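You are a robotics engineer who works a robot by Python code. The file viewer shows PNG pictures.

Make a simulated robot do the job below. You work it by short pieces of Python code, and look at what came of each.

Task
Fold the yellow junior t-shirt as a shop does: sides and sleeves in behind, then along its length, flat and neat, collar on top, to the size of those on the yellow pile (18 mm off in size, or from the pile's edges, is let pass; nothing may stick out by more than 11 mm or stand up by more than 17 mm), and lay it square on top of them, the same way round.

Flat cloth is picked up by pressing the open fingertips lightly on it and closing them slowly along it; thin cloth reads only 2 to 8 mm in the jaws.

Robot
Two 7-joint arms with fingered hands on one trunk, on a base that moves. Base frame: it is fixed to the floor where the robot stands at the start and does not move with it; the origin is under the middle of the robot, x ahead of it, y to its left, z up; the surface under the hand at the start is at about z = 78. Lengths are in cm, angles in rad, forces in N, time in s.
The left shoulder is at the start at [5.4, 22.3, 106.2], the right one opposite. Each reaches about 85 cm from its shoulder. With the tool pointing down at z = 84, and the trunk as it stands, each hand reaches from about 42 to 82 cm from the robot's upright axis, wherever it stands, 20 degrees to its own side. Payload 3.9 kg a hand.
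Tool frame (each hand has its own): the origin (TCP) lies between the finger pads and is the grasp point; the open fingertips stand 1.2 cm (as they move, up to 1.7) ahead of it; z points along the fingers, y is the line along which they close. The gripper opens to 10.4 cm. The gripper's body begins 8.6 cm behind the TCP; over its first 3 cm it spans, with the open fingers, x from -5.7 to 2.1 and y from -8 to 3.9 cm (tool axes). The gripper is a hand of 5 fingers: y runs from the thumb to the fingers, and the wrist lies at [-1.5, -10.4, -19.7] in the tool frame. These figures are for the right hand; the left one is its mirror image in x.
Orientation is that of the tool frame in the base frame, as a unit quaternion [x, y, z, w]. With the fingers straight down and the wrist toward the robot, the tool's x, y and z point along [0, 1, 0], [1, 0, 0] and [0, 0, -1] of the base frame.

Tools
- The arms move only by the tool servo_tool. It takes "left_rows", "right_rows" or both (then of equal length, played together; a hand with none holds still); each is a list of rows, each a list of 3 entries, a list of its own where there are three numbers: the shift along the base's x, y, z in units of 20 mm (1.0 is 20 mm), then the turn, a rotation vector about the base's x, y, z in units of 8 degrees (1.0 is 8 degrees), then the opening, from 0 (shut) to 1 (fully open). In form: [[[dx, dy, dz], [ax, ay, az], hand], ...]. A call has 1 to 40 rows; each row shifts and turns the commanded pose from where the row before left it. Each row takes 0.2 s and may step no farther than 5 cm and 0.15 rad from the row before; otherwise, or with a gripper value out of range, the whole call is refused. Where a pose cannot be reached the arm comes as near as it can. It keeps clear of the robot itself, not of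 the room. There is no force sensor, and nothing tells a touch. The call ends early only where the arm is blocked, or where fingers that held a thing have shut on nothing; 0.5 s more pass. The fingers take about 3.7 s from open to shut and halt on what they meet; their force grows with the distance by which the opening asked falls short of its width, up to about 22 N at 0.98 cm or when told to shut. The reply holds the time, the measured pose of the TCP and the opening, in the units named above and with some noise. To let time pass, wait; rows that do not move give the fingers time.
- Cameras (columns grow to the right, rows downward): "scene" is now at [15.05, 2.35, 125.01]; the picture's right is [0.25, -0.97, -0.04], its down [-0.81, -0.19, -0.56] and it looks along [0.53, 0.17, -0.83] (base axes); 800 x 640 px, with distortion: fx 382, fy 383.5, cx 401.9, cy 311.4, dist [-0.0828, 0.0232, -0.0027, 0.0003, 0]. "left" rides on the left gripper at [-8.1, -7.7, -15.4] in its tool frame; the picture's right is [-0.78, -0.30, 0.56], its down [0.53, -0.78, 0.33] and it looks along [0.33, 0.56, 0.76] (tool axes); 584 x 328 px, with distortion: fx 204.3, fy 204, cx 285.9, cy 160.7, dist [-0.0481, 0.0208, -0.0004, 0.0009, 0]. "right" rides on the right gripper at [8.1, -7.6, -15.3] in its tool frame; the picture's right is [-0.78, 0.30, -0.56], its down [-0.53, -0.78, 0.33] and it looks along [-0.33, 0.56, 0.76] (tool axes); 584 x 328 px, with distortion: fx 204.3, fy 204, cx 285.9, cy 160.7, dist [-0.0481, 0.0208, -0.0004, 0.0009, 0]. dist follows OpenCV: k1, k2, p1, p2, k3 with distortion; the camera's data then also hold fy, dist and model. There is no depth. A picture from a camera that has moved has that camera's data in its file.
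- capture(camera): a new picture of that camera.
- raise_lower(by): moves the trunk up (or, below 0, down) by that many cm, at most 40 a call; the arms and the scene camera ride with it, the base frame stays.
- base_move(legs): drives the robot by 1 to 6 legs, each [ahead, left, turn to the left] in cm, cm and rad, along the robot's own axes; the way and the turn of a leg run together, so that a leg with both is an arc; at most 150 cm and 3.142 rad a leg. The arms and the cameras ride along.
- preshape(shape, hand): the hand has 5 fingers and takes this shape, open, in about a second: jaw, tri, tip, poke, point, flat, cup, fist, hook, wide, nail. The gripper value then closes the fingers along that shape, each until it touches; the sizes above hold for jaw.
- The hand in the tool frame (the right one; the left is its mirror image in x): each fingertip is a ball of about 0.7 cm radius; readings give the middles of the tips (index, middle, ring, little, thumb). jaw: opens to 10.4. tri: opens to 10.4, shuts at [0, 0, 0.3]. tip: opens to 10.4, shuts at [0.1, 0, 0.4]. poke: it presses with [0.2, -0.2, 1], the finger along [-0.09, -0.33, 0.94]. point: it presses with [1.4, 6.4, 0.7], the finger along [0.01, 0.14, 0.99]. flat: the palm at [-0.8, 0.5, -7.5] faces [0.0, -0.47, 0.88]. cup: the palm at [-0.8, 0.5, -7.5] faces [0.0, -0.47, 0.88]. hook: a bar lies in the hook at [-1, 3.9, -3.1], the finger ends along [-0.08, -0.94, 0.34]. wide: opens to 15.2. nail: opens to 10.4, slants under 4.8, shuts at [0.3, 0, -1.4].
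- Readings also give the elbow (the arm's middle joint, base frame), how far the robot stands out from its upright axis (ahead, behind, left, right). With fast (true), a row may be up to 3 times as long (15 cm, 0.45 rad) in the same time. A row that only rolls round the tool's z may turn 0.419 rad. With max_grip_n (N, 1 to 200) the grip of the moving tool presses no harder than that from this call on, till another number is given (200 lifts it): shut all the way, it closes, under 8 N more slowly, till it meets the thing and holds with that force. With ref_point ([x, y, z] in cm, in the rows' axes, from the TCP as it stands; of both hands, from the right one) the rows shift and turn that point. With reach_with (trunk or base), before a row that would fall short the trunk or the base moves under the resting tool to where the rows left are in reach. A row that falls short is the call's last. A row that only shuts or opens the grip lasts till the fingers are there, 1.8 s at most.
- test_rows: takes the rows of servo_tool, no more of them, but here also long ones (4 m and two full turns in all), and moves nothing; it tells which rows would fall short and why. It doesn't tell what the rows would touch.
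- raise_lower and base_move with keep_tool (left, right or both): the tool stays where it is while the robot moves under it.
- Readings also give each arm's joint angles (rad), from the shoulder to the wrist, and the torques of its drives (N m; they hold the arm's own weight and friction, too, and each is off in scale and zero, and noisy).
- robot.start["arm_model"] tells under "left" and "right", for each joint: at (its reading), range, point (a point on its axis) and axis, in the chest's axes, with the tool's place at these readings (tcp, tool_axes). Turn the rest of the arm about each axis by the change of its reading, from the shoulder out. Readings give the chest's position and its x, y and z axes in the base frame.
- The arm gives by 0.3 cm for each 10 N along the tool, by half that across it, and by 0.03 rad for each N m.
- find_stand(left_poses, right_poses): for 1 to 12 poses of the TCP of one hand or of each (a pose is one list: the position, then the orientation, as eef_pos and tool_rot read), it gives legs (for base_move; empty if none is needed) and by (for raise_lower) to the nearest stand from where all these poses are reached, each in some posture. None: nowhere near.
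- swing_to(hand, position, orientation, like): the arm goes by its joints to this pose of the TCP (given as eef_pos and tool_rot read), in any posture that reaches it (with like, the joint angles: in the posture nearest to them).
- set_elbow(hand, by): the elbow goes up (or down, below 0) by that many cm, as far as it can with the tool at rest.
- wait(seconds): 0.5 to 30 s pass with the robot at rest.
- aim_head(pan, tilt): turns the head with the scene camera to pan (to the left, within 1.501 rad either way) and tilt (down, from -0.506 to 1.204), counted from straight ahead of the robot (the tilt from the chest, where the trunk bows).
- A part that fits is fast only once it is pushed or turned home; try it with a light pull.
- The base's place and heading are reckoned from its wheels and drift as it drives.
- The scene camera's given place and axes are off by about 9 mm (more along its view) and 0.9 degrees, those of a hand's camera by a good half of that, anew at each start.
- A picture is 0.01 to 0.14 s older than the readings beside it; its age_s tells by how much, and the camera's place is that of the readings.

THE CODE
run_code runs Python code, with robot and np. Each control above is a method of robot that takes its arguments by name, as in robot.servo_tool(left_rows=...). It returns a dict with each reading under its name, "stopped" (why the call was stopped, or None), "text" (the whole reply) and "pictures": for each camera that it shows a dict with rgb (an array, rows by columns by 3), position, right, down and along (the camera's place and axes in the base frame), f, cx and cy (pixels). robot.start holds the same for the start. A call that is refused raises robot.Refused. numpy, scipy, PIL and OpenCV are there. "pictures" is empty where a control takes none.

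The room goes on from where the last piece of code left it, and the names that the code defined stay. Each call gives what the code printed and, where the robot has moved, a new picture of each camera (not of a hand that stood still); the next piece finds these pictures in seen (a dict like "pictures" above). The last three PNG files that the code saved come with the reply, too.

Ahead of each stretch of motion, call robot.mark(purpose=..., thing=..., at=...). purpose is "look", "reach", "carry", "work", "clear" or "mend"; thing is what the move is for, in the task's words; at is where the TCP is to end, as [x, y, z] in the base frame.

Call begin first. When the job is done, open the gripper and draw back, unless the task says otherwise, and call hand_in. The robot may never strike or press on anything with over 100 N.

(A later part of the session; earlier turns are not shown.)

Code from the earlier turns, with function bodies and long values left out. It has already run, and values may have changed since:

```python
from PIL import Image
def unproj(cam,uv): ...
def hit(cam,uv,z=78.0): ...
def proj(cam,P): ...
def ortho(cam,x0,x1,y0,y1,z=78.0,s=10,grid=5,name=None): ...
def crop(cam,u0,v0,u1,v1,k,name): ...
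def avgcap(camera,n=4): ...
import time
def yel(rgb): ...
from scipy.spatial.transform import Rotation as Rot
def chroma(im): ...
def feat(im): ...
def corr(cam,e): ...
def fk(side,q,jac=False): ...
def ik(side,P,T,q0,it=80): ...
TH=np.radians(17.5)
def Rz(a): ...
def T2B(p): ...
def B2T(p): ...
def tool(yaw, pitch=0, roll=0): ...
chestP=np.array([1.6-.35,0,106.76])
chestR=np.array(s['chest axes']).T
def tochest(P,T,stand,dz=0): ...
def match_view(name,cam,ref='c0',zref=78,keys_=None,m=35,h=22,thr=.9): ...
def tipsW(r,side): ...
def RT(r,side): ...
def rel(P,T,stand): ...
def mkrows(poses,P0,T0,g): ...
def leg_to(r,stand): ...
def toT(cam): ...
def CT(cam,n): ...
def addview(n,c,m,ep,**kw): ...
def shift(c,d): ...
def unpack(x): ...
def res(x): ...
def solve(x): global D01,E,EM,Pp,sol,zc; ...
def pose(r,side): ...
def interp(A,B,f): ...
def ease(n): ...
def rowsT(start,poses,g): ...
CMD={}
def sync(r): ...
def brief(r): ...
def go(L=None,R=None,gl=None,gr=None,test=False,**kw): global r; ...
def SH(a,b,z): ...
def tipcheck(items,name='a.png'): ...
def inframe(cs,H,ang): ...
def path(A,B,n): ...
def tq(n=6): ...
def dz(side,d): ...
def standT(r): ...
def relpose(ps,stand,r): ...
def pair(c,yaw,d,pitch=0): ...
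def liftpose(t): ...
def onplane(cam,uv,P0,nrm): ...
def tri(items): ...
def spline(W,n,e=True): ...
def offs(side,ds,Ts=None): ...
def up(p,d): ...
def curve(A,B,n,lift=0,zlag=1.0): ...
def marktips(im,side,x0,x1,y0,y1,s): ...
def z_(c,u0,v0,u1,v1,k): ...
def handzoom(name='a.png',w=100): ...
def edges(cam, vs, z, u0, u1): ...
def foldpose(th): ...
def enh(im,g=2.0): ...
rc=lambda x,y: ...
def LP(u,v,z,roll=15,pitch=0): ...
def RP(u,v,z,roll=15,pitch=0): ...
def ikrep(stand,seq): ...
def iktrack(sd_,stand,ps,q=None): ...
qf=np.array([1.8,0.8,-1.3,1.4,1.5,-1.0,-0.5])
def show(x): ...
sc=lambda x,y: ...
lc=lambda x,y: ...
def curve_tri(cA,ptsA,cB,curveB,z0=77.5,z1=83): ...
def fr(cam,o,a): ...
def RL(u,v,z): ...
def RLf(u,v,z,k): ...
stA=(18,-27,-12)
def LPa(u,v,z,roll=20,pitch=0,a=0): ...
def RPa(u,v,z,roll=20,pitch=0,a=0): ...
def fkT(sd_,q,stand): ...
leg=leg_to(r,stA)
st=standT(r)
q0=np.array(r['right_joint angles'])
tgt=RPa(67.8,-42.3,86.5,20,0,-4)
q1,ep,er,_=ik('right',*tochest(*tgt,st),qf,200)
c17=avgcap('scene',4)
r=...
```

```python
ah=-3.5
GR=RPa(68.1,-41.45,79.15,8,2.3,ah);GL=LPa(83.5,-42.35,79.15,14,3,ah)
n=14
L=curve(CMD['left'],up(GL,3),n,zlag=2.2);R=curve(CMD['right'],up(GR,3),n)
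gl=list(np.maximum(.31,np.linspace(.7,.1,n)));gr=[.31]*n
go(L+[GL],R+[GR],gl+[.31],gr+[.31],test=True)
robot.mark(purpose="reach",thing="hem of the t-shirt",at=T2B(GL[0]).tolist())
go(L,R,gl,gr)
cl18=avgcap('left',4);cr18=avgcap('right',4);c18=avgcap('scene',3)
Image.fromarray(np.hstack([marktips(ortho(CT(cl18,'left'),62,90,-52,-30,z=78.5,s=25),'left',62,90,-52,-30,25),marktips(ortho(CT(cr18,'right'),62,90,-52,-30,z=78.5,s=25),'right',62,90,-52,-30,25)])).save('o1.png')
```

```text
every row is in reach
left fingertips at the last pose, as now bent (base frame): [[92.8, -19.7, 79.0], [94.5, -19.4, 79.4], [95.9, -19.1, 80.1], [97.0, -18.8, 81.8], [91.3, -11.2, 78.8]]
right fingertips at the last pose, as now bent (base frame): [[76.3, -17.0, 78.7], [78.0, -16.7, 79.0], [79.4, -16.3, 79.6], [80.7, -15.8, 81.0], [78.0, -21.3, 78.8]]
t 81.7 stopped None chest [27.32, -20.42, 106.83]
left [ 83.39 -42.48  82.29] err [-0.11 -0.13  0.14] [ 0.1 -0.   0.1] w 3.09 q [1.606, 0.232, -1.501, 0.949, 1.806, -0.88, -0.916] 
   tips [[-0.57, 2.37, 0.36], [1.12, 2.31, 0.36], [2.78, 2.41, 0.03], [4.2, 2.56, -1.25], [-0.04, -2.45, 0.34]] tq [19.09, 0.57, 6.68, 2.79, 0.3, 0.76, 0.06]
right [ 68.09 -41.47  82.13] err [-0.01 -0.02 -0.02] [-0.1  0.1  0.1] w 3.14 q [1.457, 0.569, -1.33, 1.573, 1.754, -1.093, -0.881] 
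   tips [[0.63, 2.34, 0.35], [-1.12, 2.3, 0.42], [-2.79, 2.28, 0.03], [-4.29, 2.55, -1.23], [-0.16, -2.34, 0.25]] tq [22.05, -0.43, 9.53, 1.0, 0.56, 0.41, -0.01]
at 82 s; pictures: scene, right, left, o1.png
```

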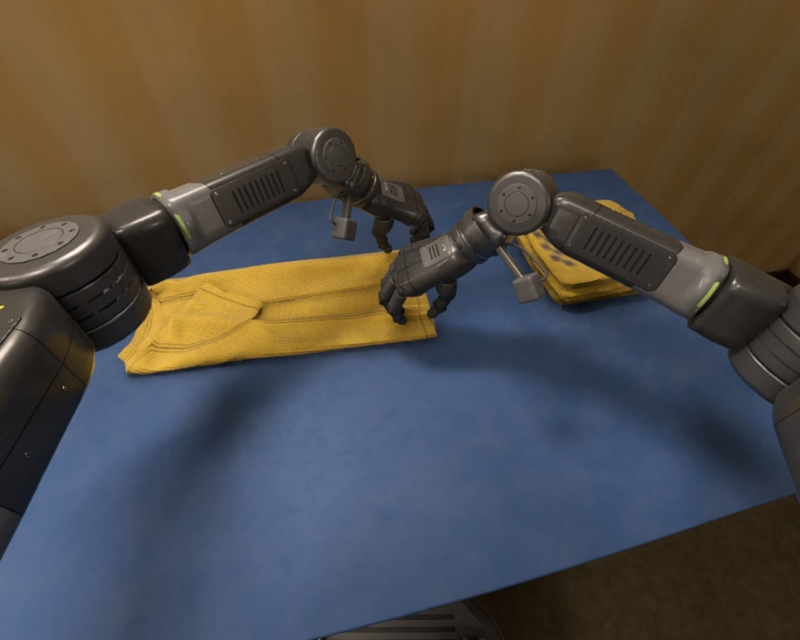

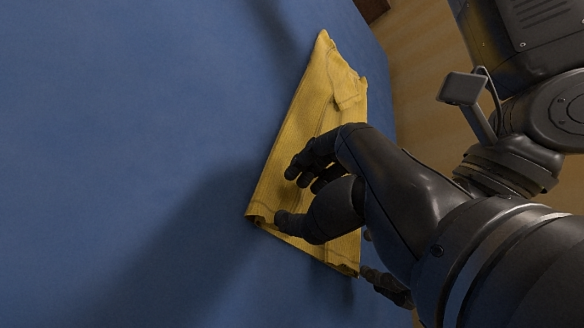

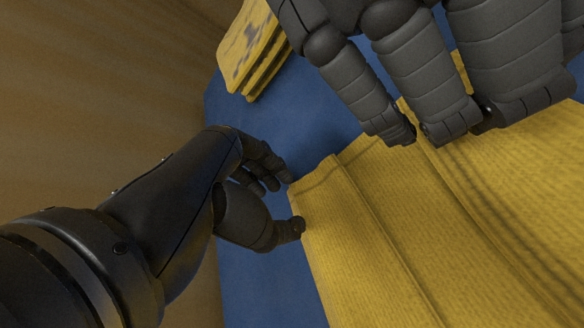

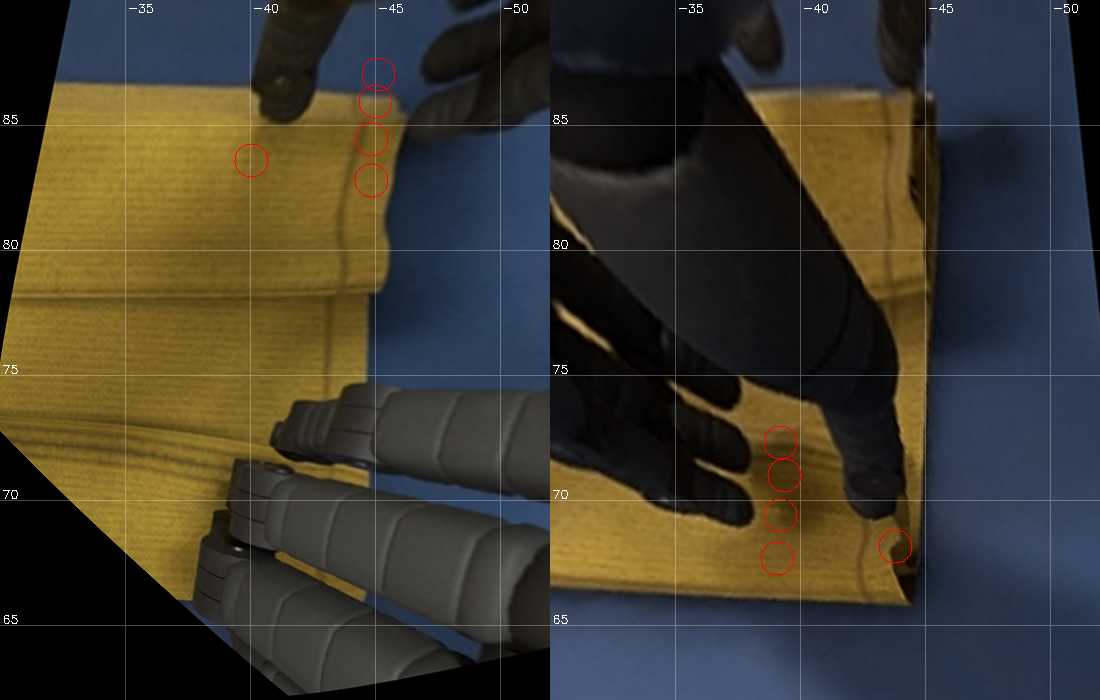

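```python
GL=up(GL,[0.1,.3,0]);GR=up(GR,[0,-.1,.13])
go(path(CMD['left'],GL,4),path(CMD['right'],GR,4),.31,.31);
```

```text
t 83.0 stopped None chest [27.18, -20.44, 106.85]
left [ 83.49 -42.2   79.59] err [-0.11 -0.15  0.44] [ 0.1 -0.1  0.1] w 3.17 q [1.553, 0.225, -1.492, 0.922, 1.792, -0.853, -0.956] 
   tips [[-0.57, 2.37, 0.36], [1.12, 2.31, 0.36], [2.78, 2.41, 0.03], [4.2, 2.56, -1.25], [-0.04, -2.45, 0.34]] tq [16.63, -0.18, 5.44, 2.61, 0.11, 0.46, 0.04]
right [ 68.04 -41.56  79.6 ] err [-0.06 -0.01  0.32] [-0.2 -0.2  0.1] w 3.27 q [1.41, 0.567, -1.339, 1.557, 1.726, -1.061, -0.915] 
   tips [[0.63, 2.34, 0.35], [-1.12, 2.3, 0.42], [-2.79, 2.28, 0.03], [-4.29, 2.55, -1.23], [-0.16, -2.34, 0.25]] tq [18.7, -0.45, 6.54, 0.7, 0.11, 0.03, 0.12]
at 83 s; pictures: scene, right, left
```

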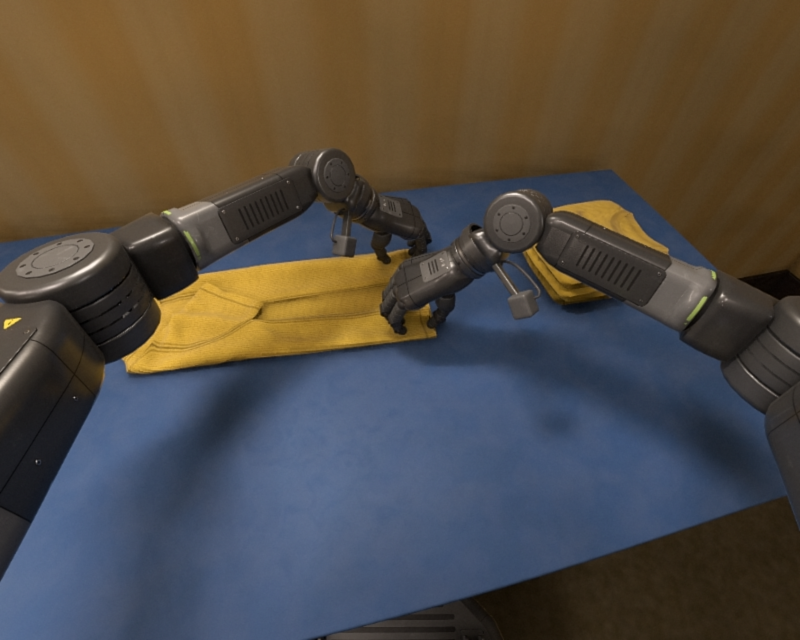

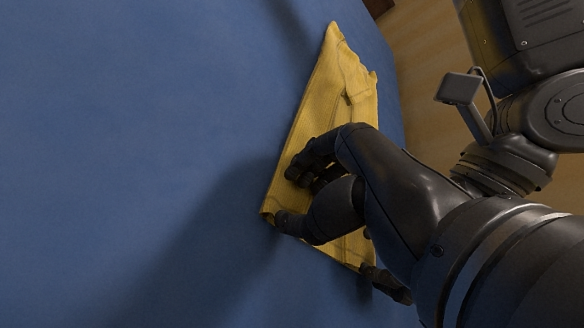

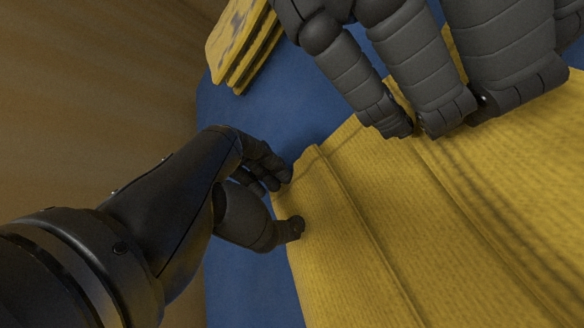

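```python
ev=Rz(np.radians(ah))@[0,1,0]
robot.mark(purpose="work",thing="hem of the t-shirt",at=T2B(GL[0]).tolist())
g=[.27,.23,.19,.15,0,0,0]
go(offs('left',[ev*x+[0,0,.08] for x in (.2,.4,.6,.8,1.3,1.7,1.7)]),offs('right',[ev*x+[0,0,.1] for x in (.2,.4,.6,.75,.85,.85,.85)]),g,g)
time.sleep(.5)
handzoom();
```

```text
t 85.0 stopped None chest [27.27, -20.42, 106.79]
left [ 83.51 -40.48  79.5 ] err [-0.19 -0.12  0.27] [ 0.1 -0.   0.1] w 1.04 q [1.564, 0.279, -1.52, 0.977, 1.822, -0.841, -0.958] 
   tips [[-0.6, 1.22, 0.43], [1.08, 1.09, 0.3], [2.7, 0.72, 0.04], [4.32, 0.9, -1.18], [-0.22, -0.16, -0.06]] tq [17.76, 0.1, 6.08, 2.51, 0.15, 0.49, 0.01]
right [ 68.12 -40.67  79.56] err [-0.03  0.03  0.18] [-0.1 -0.   0.1] w 0.99 q [1.426, 0.552, -1.361, 1.557, 1.731, -1.042, -0.899] 
   tips [[0.64, 1.3, 0.43], [-1.04, 1.3, 0.28], [-2.85, 1.03, 0.14], [-4.24, 0.94, -1.22], [0.08, -0.41, 0.05]] tq [19.31, 0.01, 8.03, 1.07, 0.27, 0.13, 0.02]
at 85 s; pictures: scene, right, left, a.png
```

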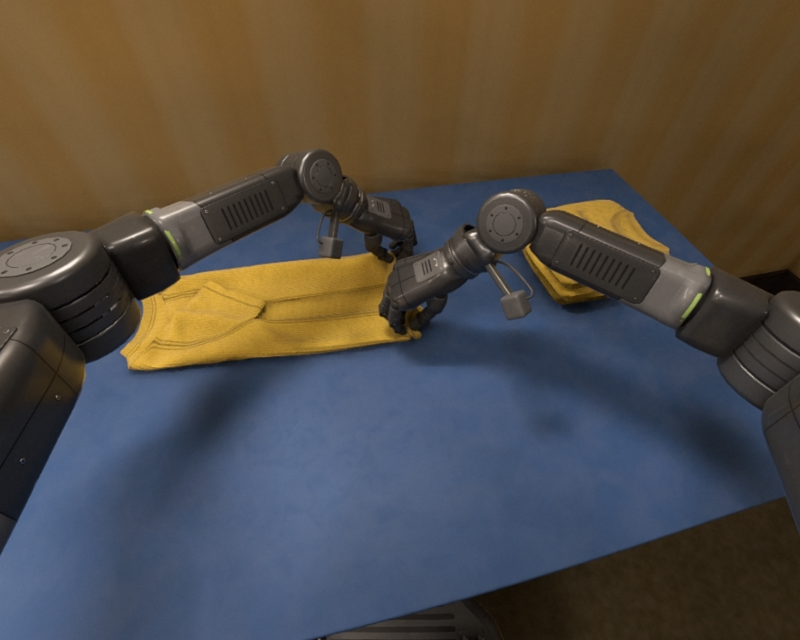

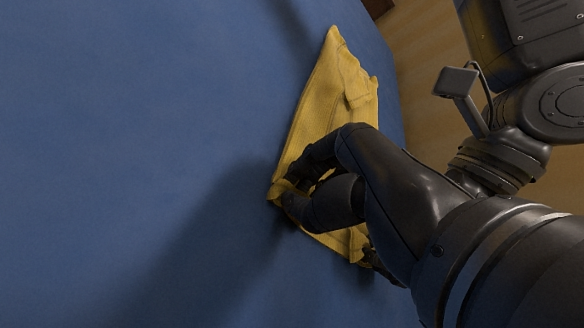

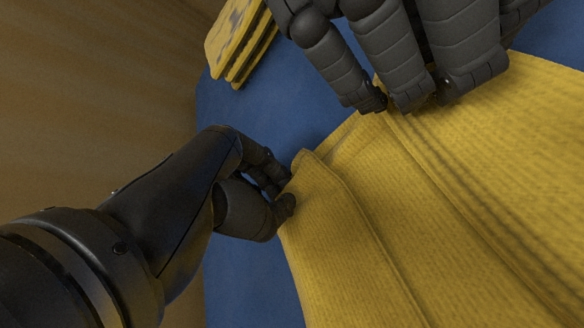

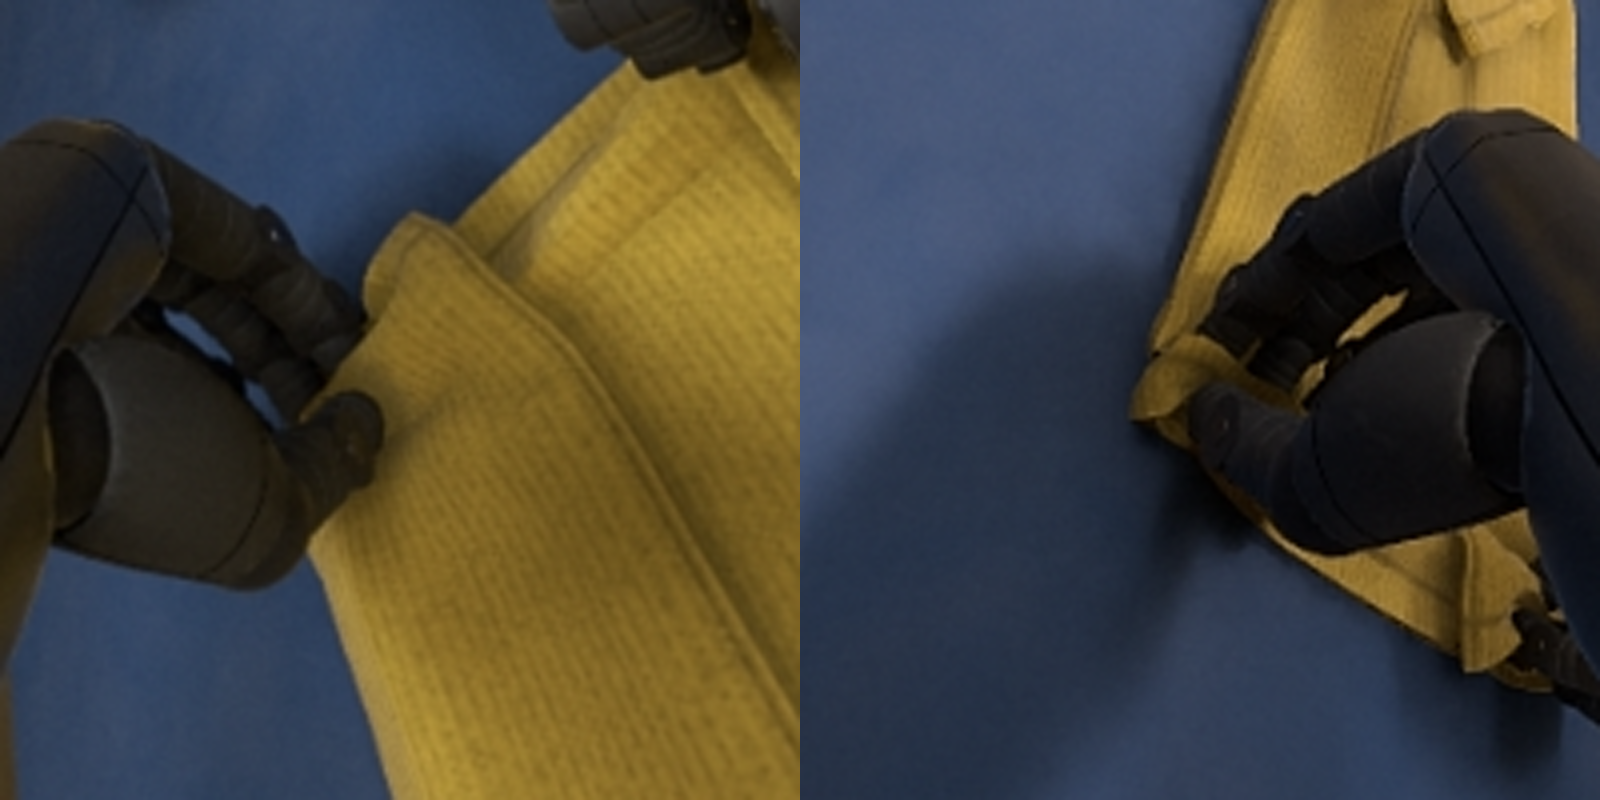

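```python
A_L,A_R=CMD['left'],CMD['right']
def hempose(dv,dzz,du=0): return (A_L[0]+[du,dv,dzz],A_L[1]),(A_R[0]+[du,dv,dzz],A_R[1])
PP=[hempose(*p) for p in [(0,.5),(.2,1.6),(.6,3.1),(1.2,4.7),(1.9,6)]]
go([p[0] for p in PP],[p[1] for p in PP],0,0)
time.sleep(.5)
handzoom();
```

```text
t 86.6 stopped None chest [27.34, -20.39, 106.79]
left [ 83.58 -38.59  85.4 ] err [-0.12 -0.14  0.17] [ 0.1 -0.   0.1] w 0.47 q [1.648, 0.349, -1.48, 1.066, 1.819, -0.932, -0.895] 
   tips [[-0.52, 1.24, 0.5], [1.06, 0.88, 0.4], [2.7, 0.35, -0.07], [4.32, 0.47, -1.19], [-0.18, -0.21, 0.06]] tq [18.42, 0.21, 7.25, 2.46, 0.36, 0.73, 0.07]
right [ 68.15 -38.8   85.42] err [-0.    0.    0.04] [-0.2  0.   0.1] w 0.77 q [1.518, 0.515, -1.318, 1.585, 1.749, -1.121, -0.789] 
   tips [[0.64, 1.3, 0.43], [-1.14, 1.2, 0.47], [-2.87, 0.6, 0.05], [-4.26, 0.79, -1.18], [0.08, -0.41, 0.05]] tq [21.75, 0.0, 9.87, 0.77, 0.49, 0.49, 0.06]
at 87 s; pictures: scene, right, left, a.png
```

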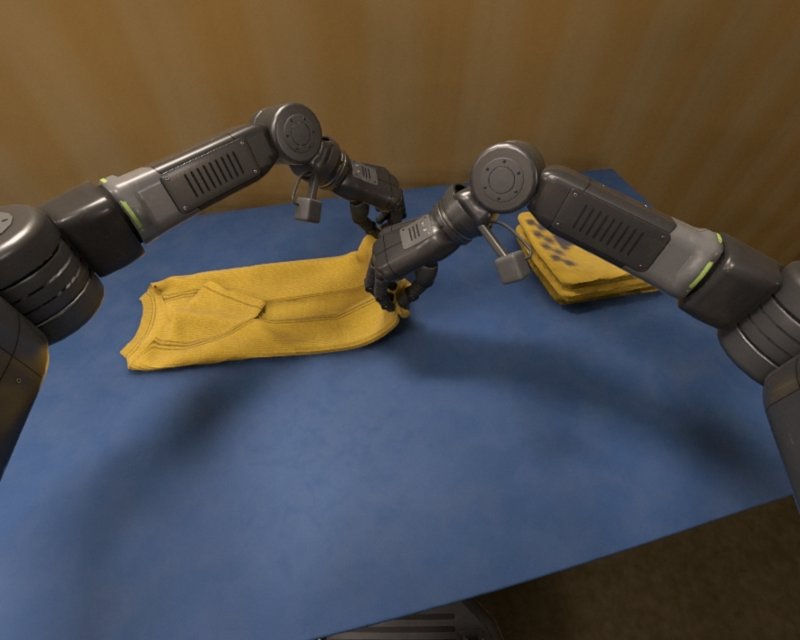

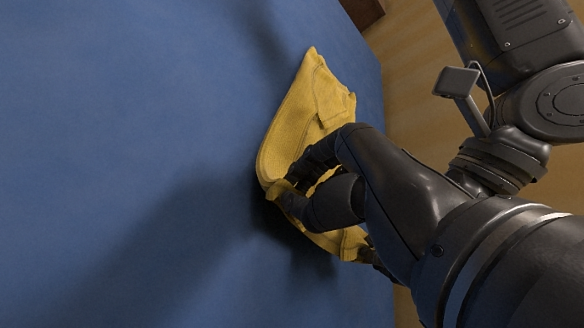

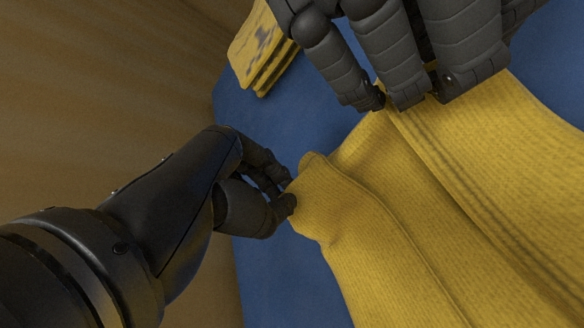

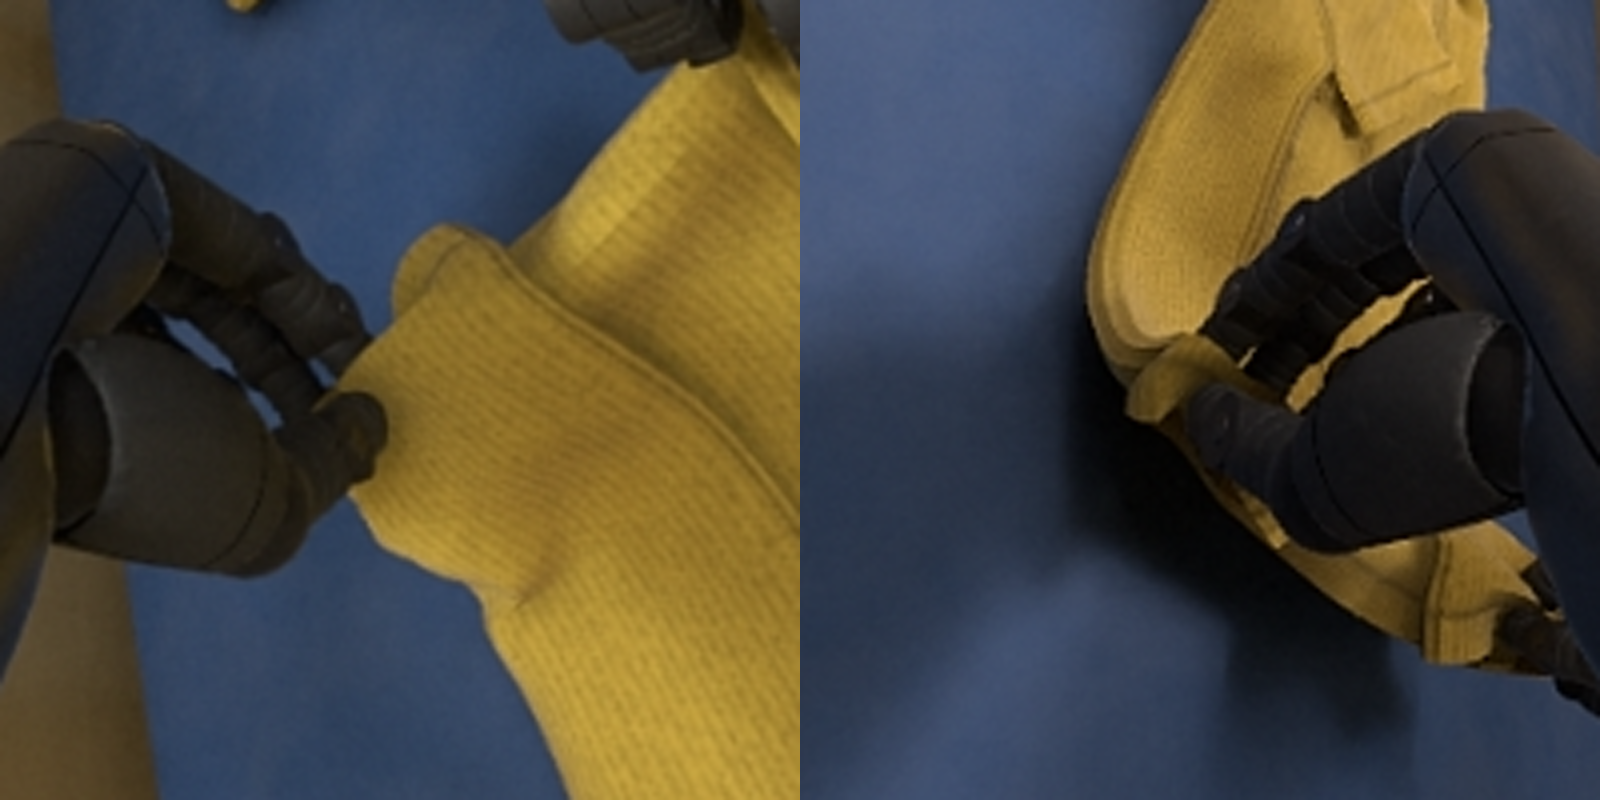

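```python
W=[[0,1.9,6],[0,4.2,9.7],[0,7.8,13.1],[0,12.6,15.4]]
X=spline(W,9)
PP=[hempose(x[1],x[2],du=.5*x[1]/12.6) for x in X]
robot.mark(purpose="work",thing="hem of the t-shirt",at=T2B([84.5,-3,81]).tolist())
go([p[0] for p in PP],[p[1] for p in PP],0,0)
st=standT(r);before={k:pose(r,k) for k in CMD}
c19=avgcap('scene',2);Image.fromarray(c19['rgb']).save('a.png')
r=robot.base_move(legs=[leg_to(r,(st[0]+.3,st[1]+13.5,st[2]))]);print(r['stopped'],standT(r))
def resync(r,before):
    for k in CMD:
        P,T=pose(r,k);Rr=T@before[k][1].T
        CMD[k]=(P+Rr@(CMD[k][0]-before[k][0]),Rr@CMD[k][1])
resync(r,before);brief(r)
```

```text
t 89.6 stopped None chest [27.32, -20.28, 106.78]
left [ 84.05 -27.87  94.79] err [-0.16 -0.12  0.16] [ 0.1 -0.   0.1] w 0.47 q [1.777, 0.593, -1.407, 1.194, 1.92, -1.134, -0.944] 
   tips [[-0.52, 1.24, 0.5], [1.06, 0.88, 0.4], [2.7, 0.35, -0.07], [4.21, 0.41, -1.14], [-0.18, -0.21, 0.06]] tq [17.01, 0.72, 7.68, 2.45, 0.35, 0.77, 0.09]
right [ 68.64 -28.1   94.76] err [-0.02  0.   -0.02] [-0.1  0.1  0.1] w 0.77 q [1.714, 0.243, -1.302, 1.468, 1.758, -1.176, -0.562] 
   tips [[0.64, 1.3, 0.43], [-1.14, 1.2, 0.47], [-2.87, 0.6, 0.05], [-4.26, 0.79, -1.18], [0.08, -0.41, 0.05]] tq [22.27, -0.31, 9.71, 0.27, 0.35, 0.53, -0.02]
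None [ 18.966 -13.938 -12.   ]
t 91.6 stopped None chest [23.53, -7.34, 106.78]
left [ 84.34 -14.39  94.78] err [-0.16 -0.12  0.16] [ 0.1 -0.   0.1] w 0.47 q [1.777, 0.595, -1.407, 1.196, 1.92, -1.134, -0.944] 
   tips [[-0.52, 1.24, 0.5], [1.06, 0.88, 0.4], [2.7, 0.35, -0.07], [4.21, 0.41, -1.14], [-0.18, -0.21, 0.06]] tq [17.01, -0.7, 7.33, 2.29, 0.42, 0.83, 0.08]
right [ 68.94 -14.62  94.77] err [-0.01  0.   -0.02] [-0.1  0.1  0.1] w 0.76 q [1.712, 0.243, -1.3, 1.47, 1.758, -1.175, -0.564] 
   tips [[0.64, 1.3, 0.43], [-1.14, 1.2, 0.47], [-2.87, 0.6, 0.05], [-4.26, 0.79, -1.18], [0.08, -0.41, 0.05]] tq [22.22, 0.07, 9.44, -0.4, 0.28, 0.58, 0.03]
at 92 s; pictures: scene, right, left, a.png
```

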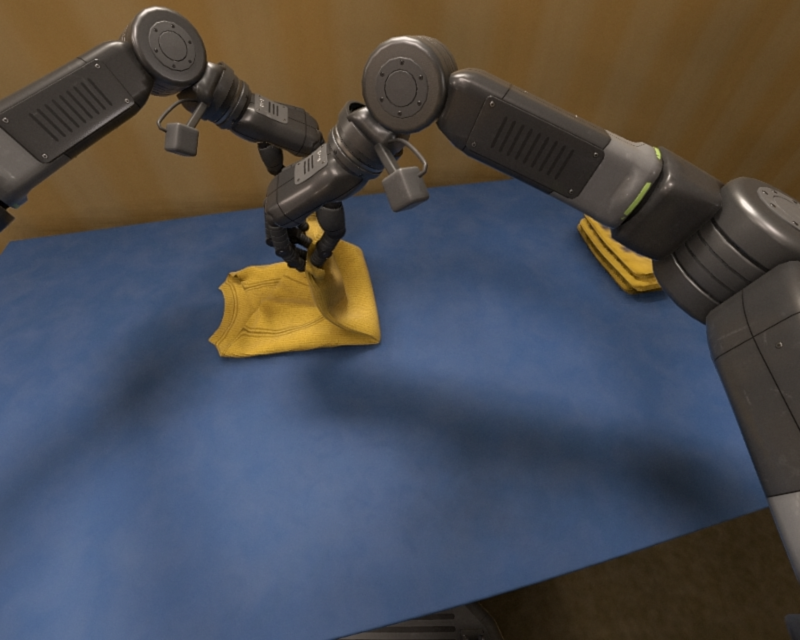

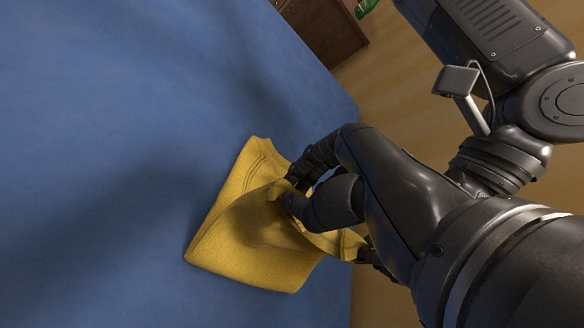

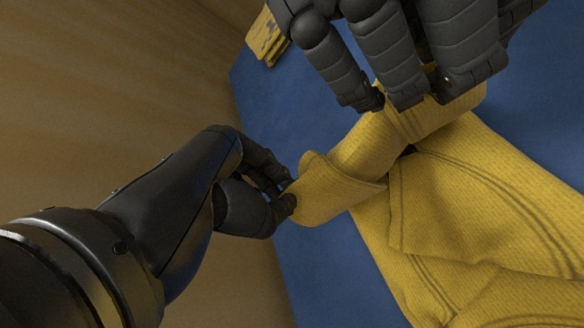

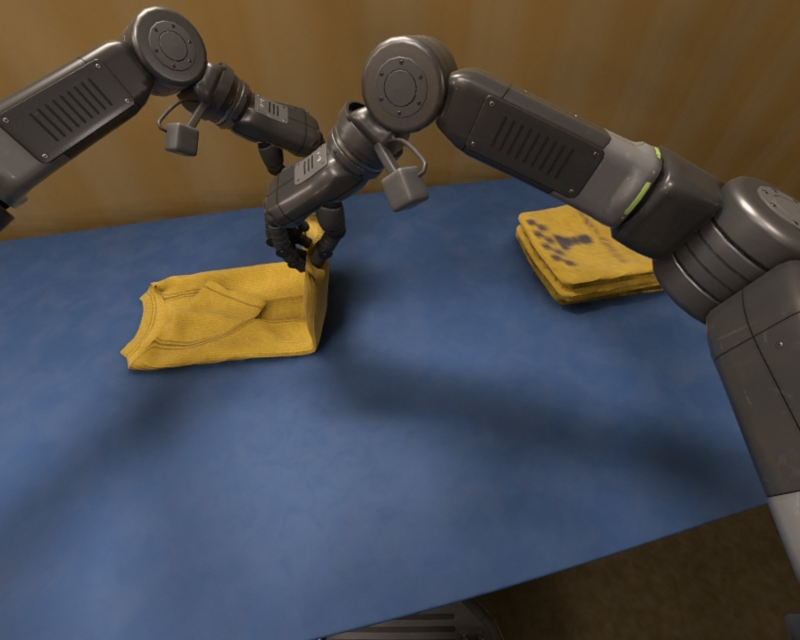

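```python
c20=avgcap('scene',4);cl20=avgcap('left',4);cr20=avgcap('right',4)
Image.fromarray(np.hstack([ortho(CT(c20,'scene'),60,95,-30,10,z=78.4,s=20),ortho(CT(cr20,'right'),60,95,-30,10,z=78.4,s=20)])).save('o0.png')
Image.fromarray(np.hstack([z_(cr20,175,120,385,310,4),z_(cl20,260,70,470,260,4)])).save('a.png')
Image.fromarray(z_(c20,195,200,395,370,5)).save('b.png')
```

```text
at 92 s; pictures: o0.png, a.png, b.png
```

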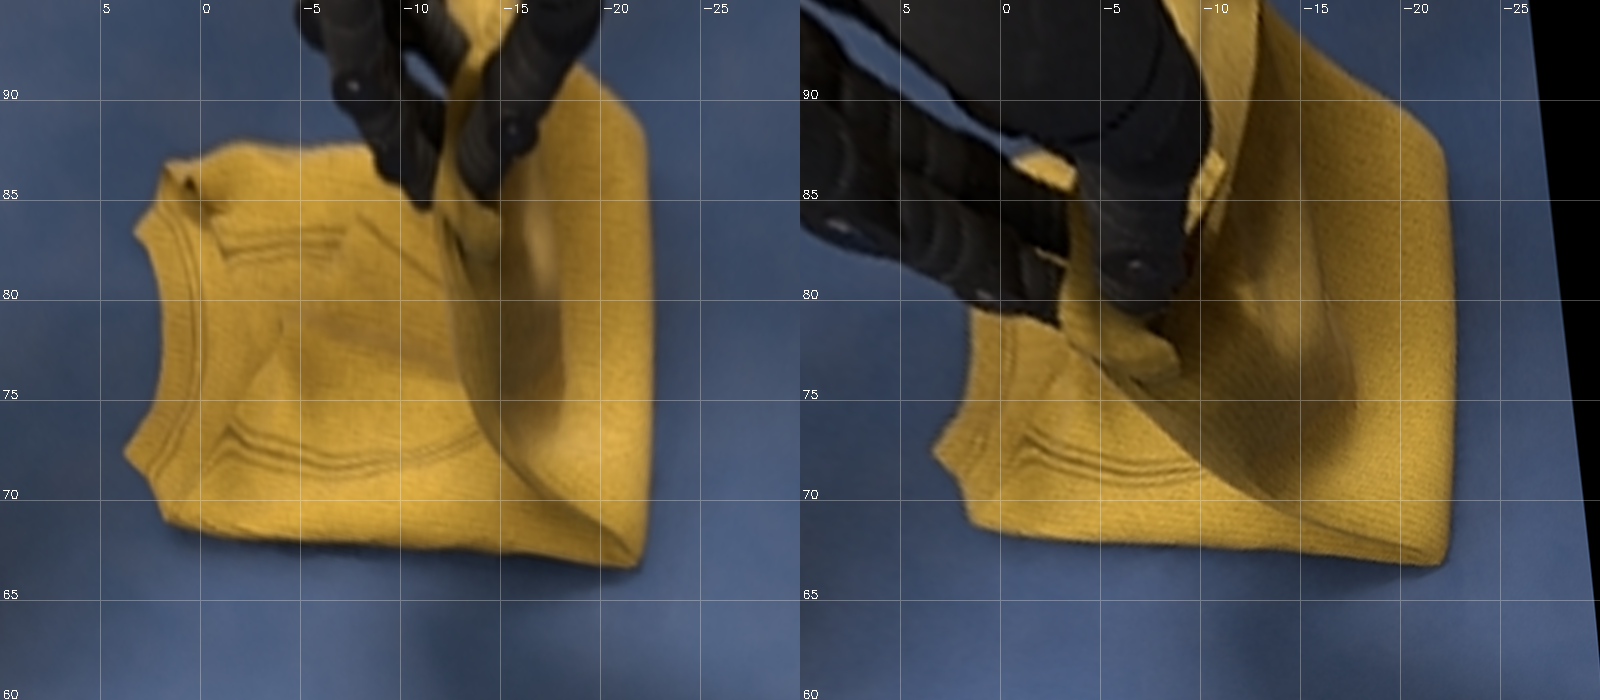

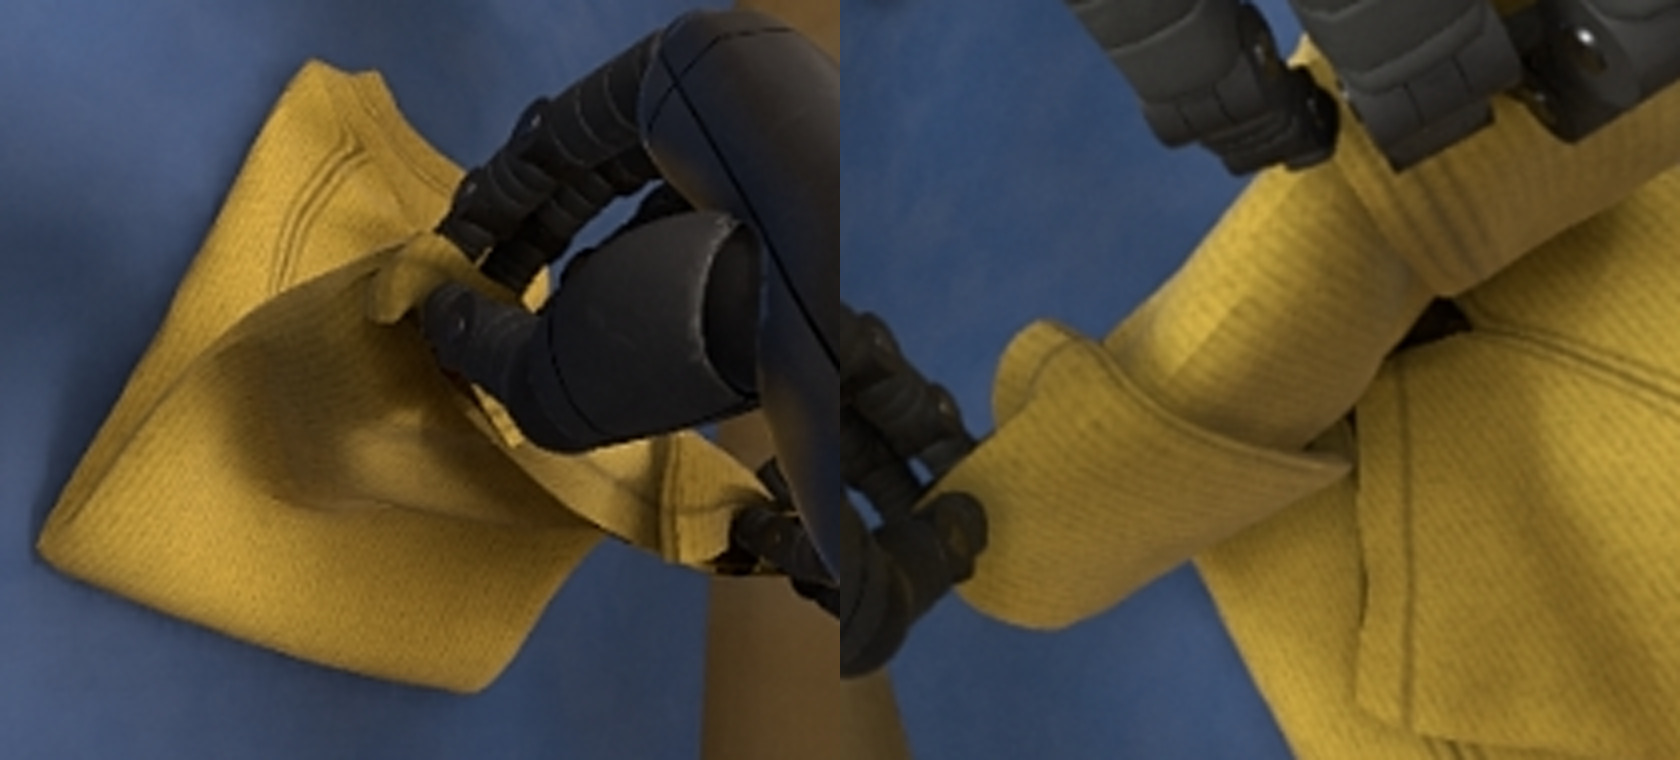

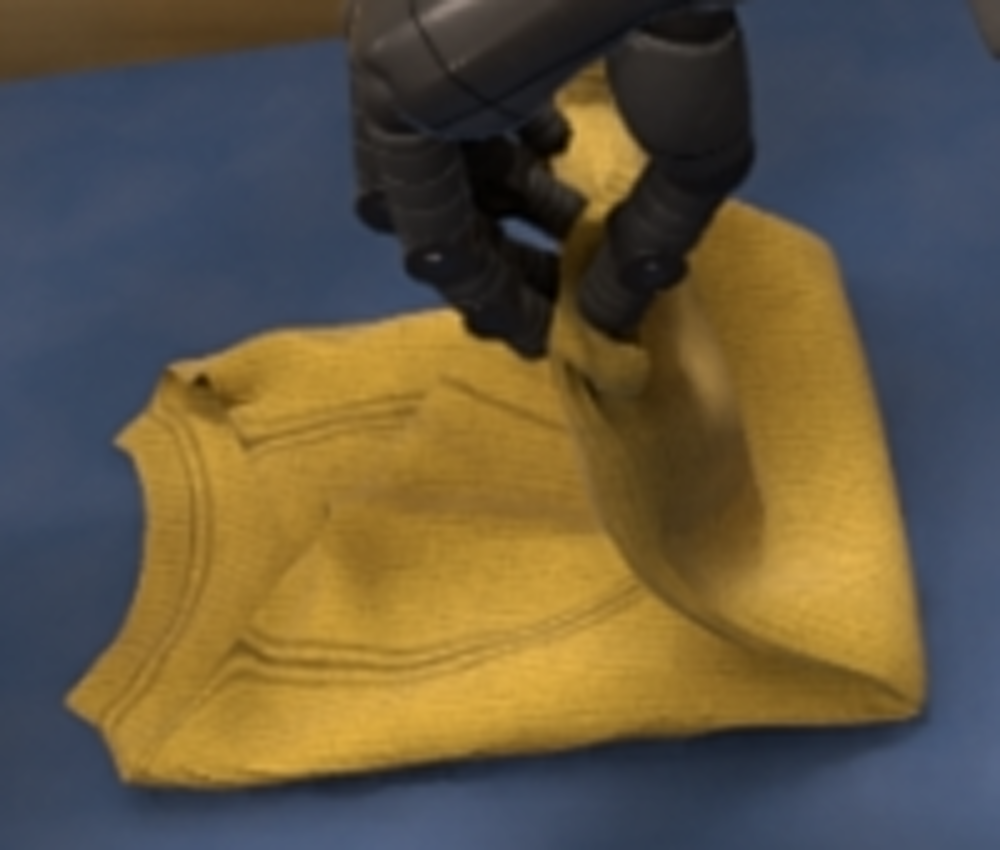

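```python
EL=LPa(85.25,-2.2,80.95,14,9,-2);ER=RPa(70.15,-2.75,81.15,8,-7,-2)
SL,SR=CMD['left'],CMD['right']
prof=spline([[0,0,0],[.37,.2,0],[.7,.49,0],[.91,.79,0],[1,1,0]],13)
def blend(A,B,kv,kz):
    p=interp(A,B,kv);P=p[0].copy();P[2]=A[0][2]+(B[0][2]-A[0][2])*kz;return P,p[1]
L=[blend(SL,EL,a,b) for a,b,_ in prof];R=[blend(SR,ER,a,b) for a,b,_ in prof]
go(L+[up(EL,[0,6,0])],R+[up(ER,[0,6,0])],0,0,test=True)
go(L,R,0,0)
time.sleep(.5)
c21=avgcap('scene',4);cl21=avgcap('left',4);cr21=avgcap('right',4)
ortho(CT(c21,'scene'),60,95,-30,10,z=79,s=22,name='o0.png')
Image.fromarray(np.hstack([z_(cr21,175,120,385,328,4),z_(cl21,240,70,450,278,4)])).save('a.png')
```

```text
every row is in reach
left fingertips at the last pose, as now bent (base frame): [[80.0, 27.7, 80.7], [81.4, 28.5, 81.1], [82.7, 29.4, 81.8], [83.8, 29.9, 83.4], [79.8, 29.1, 81.0]]
right fingertips at the last pose, as now bent (base frame): [[65.1, 25.1, 80.5], [66.7, 25.5, 80.7], [68.4, 25.5, 81.4], [69.6, 26.2, 82.8], [65.9, 23.7, 81.2]]
t 95.1 stopped None chest [23.47, -7.31, 106.83]
left [85.1  -2.35 81.08] err [-0.15 -0.15  0.13] [0.4 0.1 0.3] w 0.47 q [1.44, 0.848, -1.316, 1.208, 2.049, -1.002, -1.33] 
   tips [[-0.52, 1.24, 0.5], [1.06, 0.88, 0.4], [2.7, 0.35, -0.07], [4.21, 0.41, -1.14], [-0.18, -0.21, 0.06]] tq [15.23, 2.39, 6.98, 3.37, 0.4, 0.49, 0.12]
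right [70.12 -2.79 81.1 ] err [-0.03 -0.04 -0.05] [0.1 0.1 0.1] w 0.54 q [1.618, -0.168, -1.559, 1.1, 1.623, -1.03, -0.583] 
   tips [[0.4, 1.2, 0.46], [-1.03, 1.21, 0.38], [-2.81, 0.5, -0.04], [-4.31, 0.68, -1.16], [0.16, -0.47, 0.05]] tq [21.69, -1.97, 8.72, 0.15, 0.12, 0.45, 0.06]
at 96 s; pictures: scene, right, left, o0.png, a.png
```

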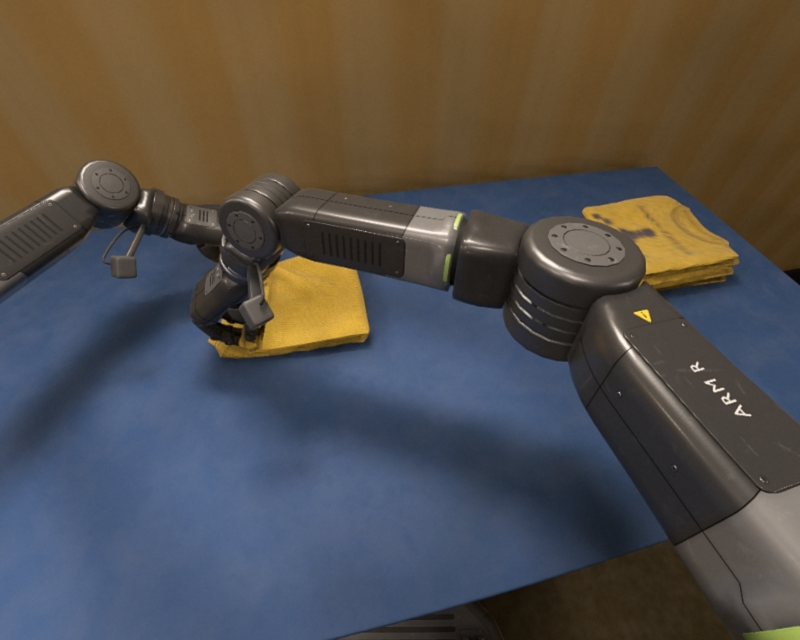

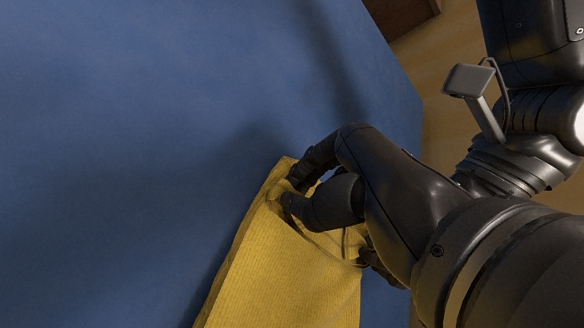

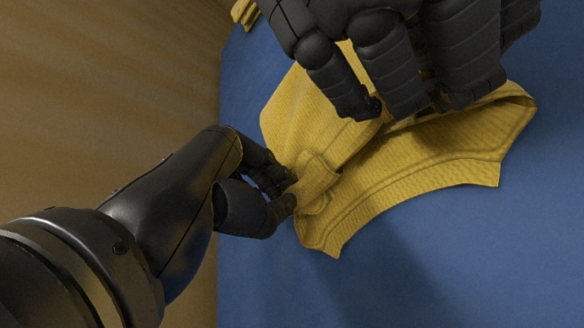

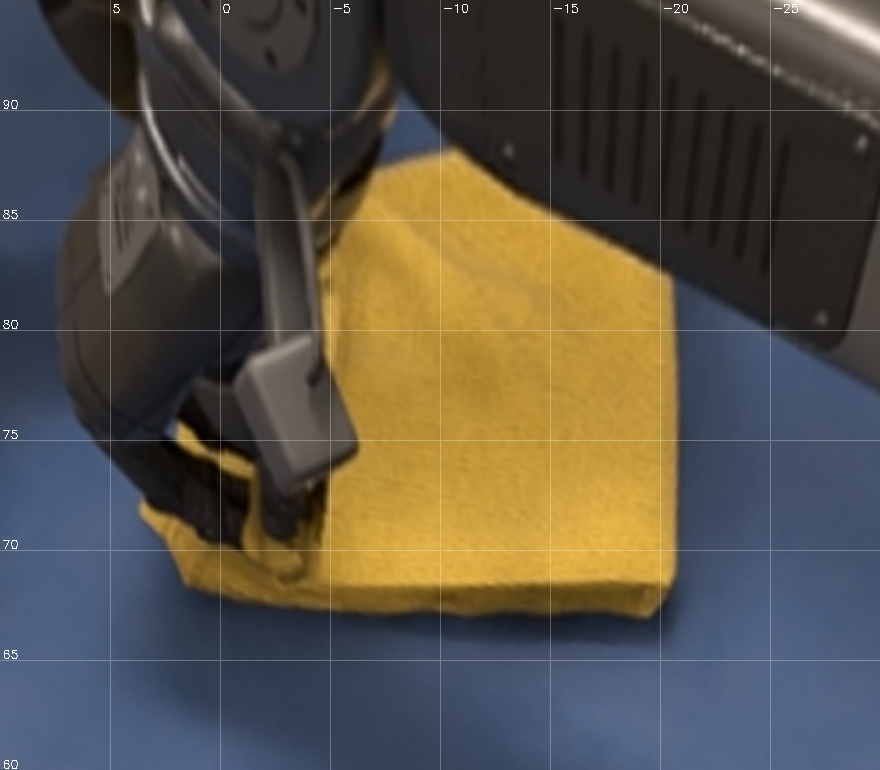

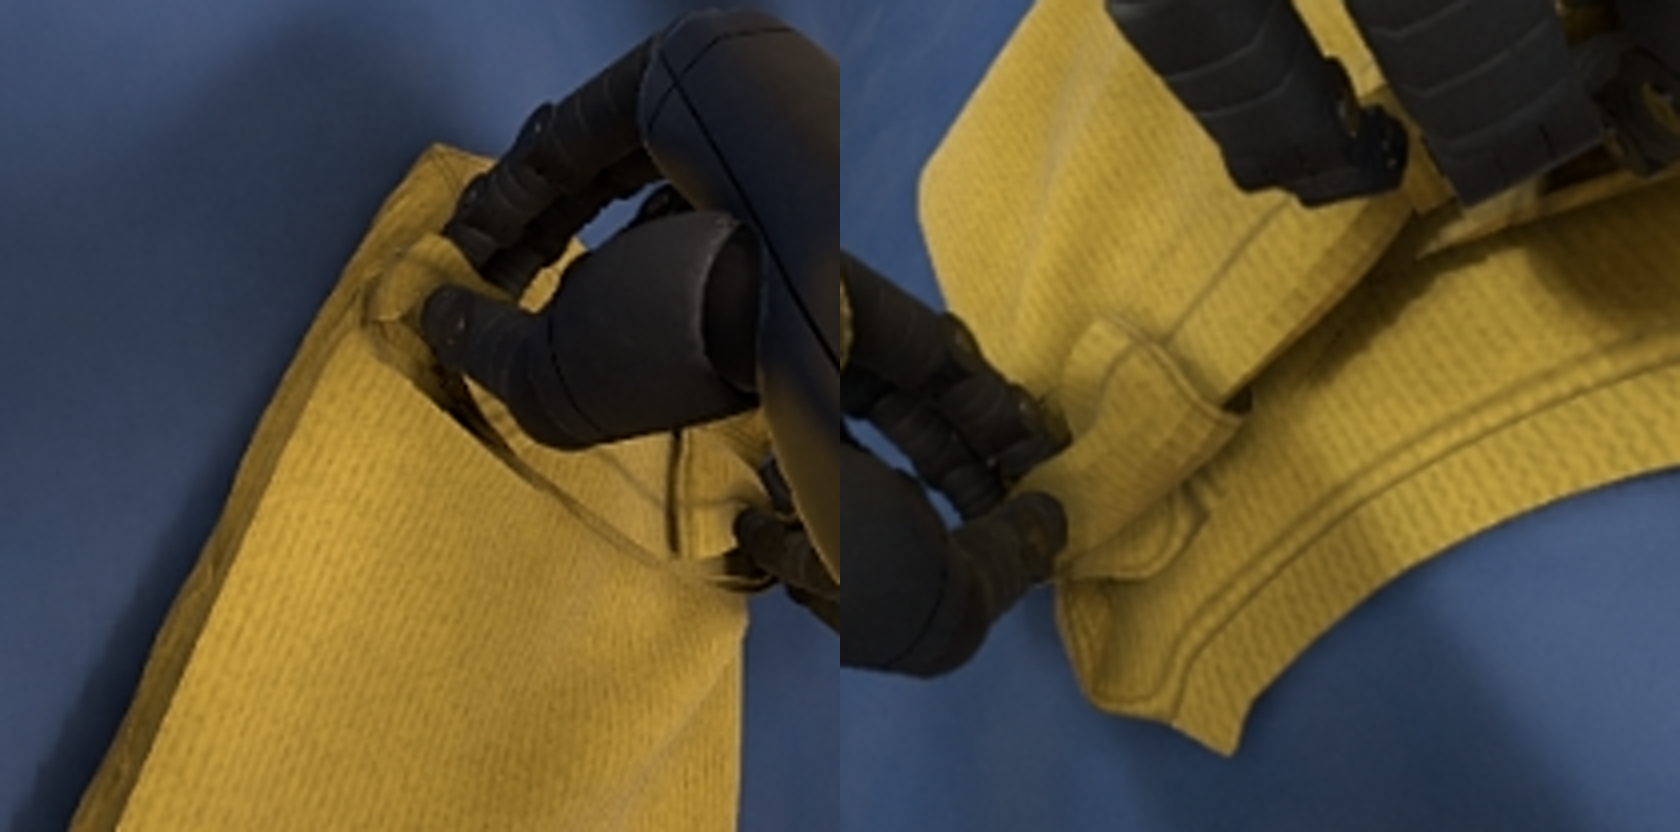

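```python
ev=Rz(np.radians(-2))@[0,1,0]
sr=[.2,.5,.9,1.4,2.1,3.0,4.0,5.0,5.8,6.2,6.0];sl=[.1,.3,.5,.8,1.4,2.3,3.3,4.3,5.1,5.5,5.3]
zz=[.1,.15,.15,.15,.1,.1,.05,.1,.9,2.6,4.8]
g=[.12,.18,.24,.30,.34,.36,.36,.36,.36,.36,.36]
L=offs('left',[ev*a+[0,0,b] for a,b in zip(sl,zz)]);R=offs('right',[ev*a+[0,0,b] for a,b in zip(sr,zz)])
go(L,R,g,g,test=True)
robot.mark(purpose="clear",thing="hem of the t-shirt",at=T2B(L[-1][0]).tolist())
go(L,R,g,g)
time.sleep(.5)
c22=avgcap('scene',4);cl22=avgcap('left',4);cr22=avgcap('right',4)
Image.fromarray(np.hstack([ortho(CT(c22,'scene'),60,95,-28,12,z=79,s=18),ortho(CT(cl22,'left'),60,95,-28,12,z=79,s=18)])).save('o0.png')
Image.fromarray(np.hstack([z_(cr22,175,120,385,328,4),z_(cl22,230,30,440,238,4)])).save('a.png')
```

```text
every row is in reach
left fingertips at the last pose, as now bent (base frame): [[80.3, 27.0, 85.5], [81.8, 27.8, 85.9], [83.1, 28.8, 86.6], [84.1, 29.3, 88.2], [80.2, 28.5, 85.8]]
right fingertips at the last pose, as now bent (base frame): [[65.5, 25.2, 85.2], [66.8, 25.5, 85.5], [68.6, 25.4, 86.3], [69.8, 26.0, 87.6], [66.1, 23.6, 85.9]]
t 98.7 stopped None chest [23.5, -7.25, 106.71]
left [85.25  2.89 85.93] err [-0.18 -0.21  0.18] [0.5 0.  0.3] w 3.63 q [1.522, 0.935, -1.297, 1.189, 2.1, -1.138, -1.361] 
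   tips [[-0.55, 2.67, 0.44], [1.1, 2.61, 0.38], [2.65, 2.6, 0.01], [4.31, 2.73, -1.2], [0.03, -2.56, 0.3]] tq [15.04, 1.59, 7.77, 3.01, 0.72, 0.43, 0.07]
right [70.31  3.19 85.91] err [-0.04 -0.05 -0.04] [0.1 0.1 0.1] w 3.69 q [1.703, -0.367, -1.499, 0.873, 1.676, -1.1, -0.604] 
   tips [[0.45, 2.51, 0.42], [-1.09, 2.6, 0.36], [-2.83, 2.6, 0.02], [-4.26, 2.85, -1.23], [-0.06, -2.6, 0.32]] tq [20.98, -0.9, 8.04, -0.53, 0.25, 0.36, 0.04]
at 99 s; pictures: scene, right, left, o0.png, a.png
```

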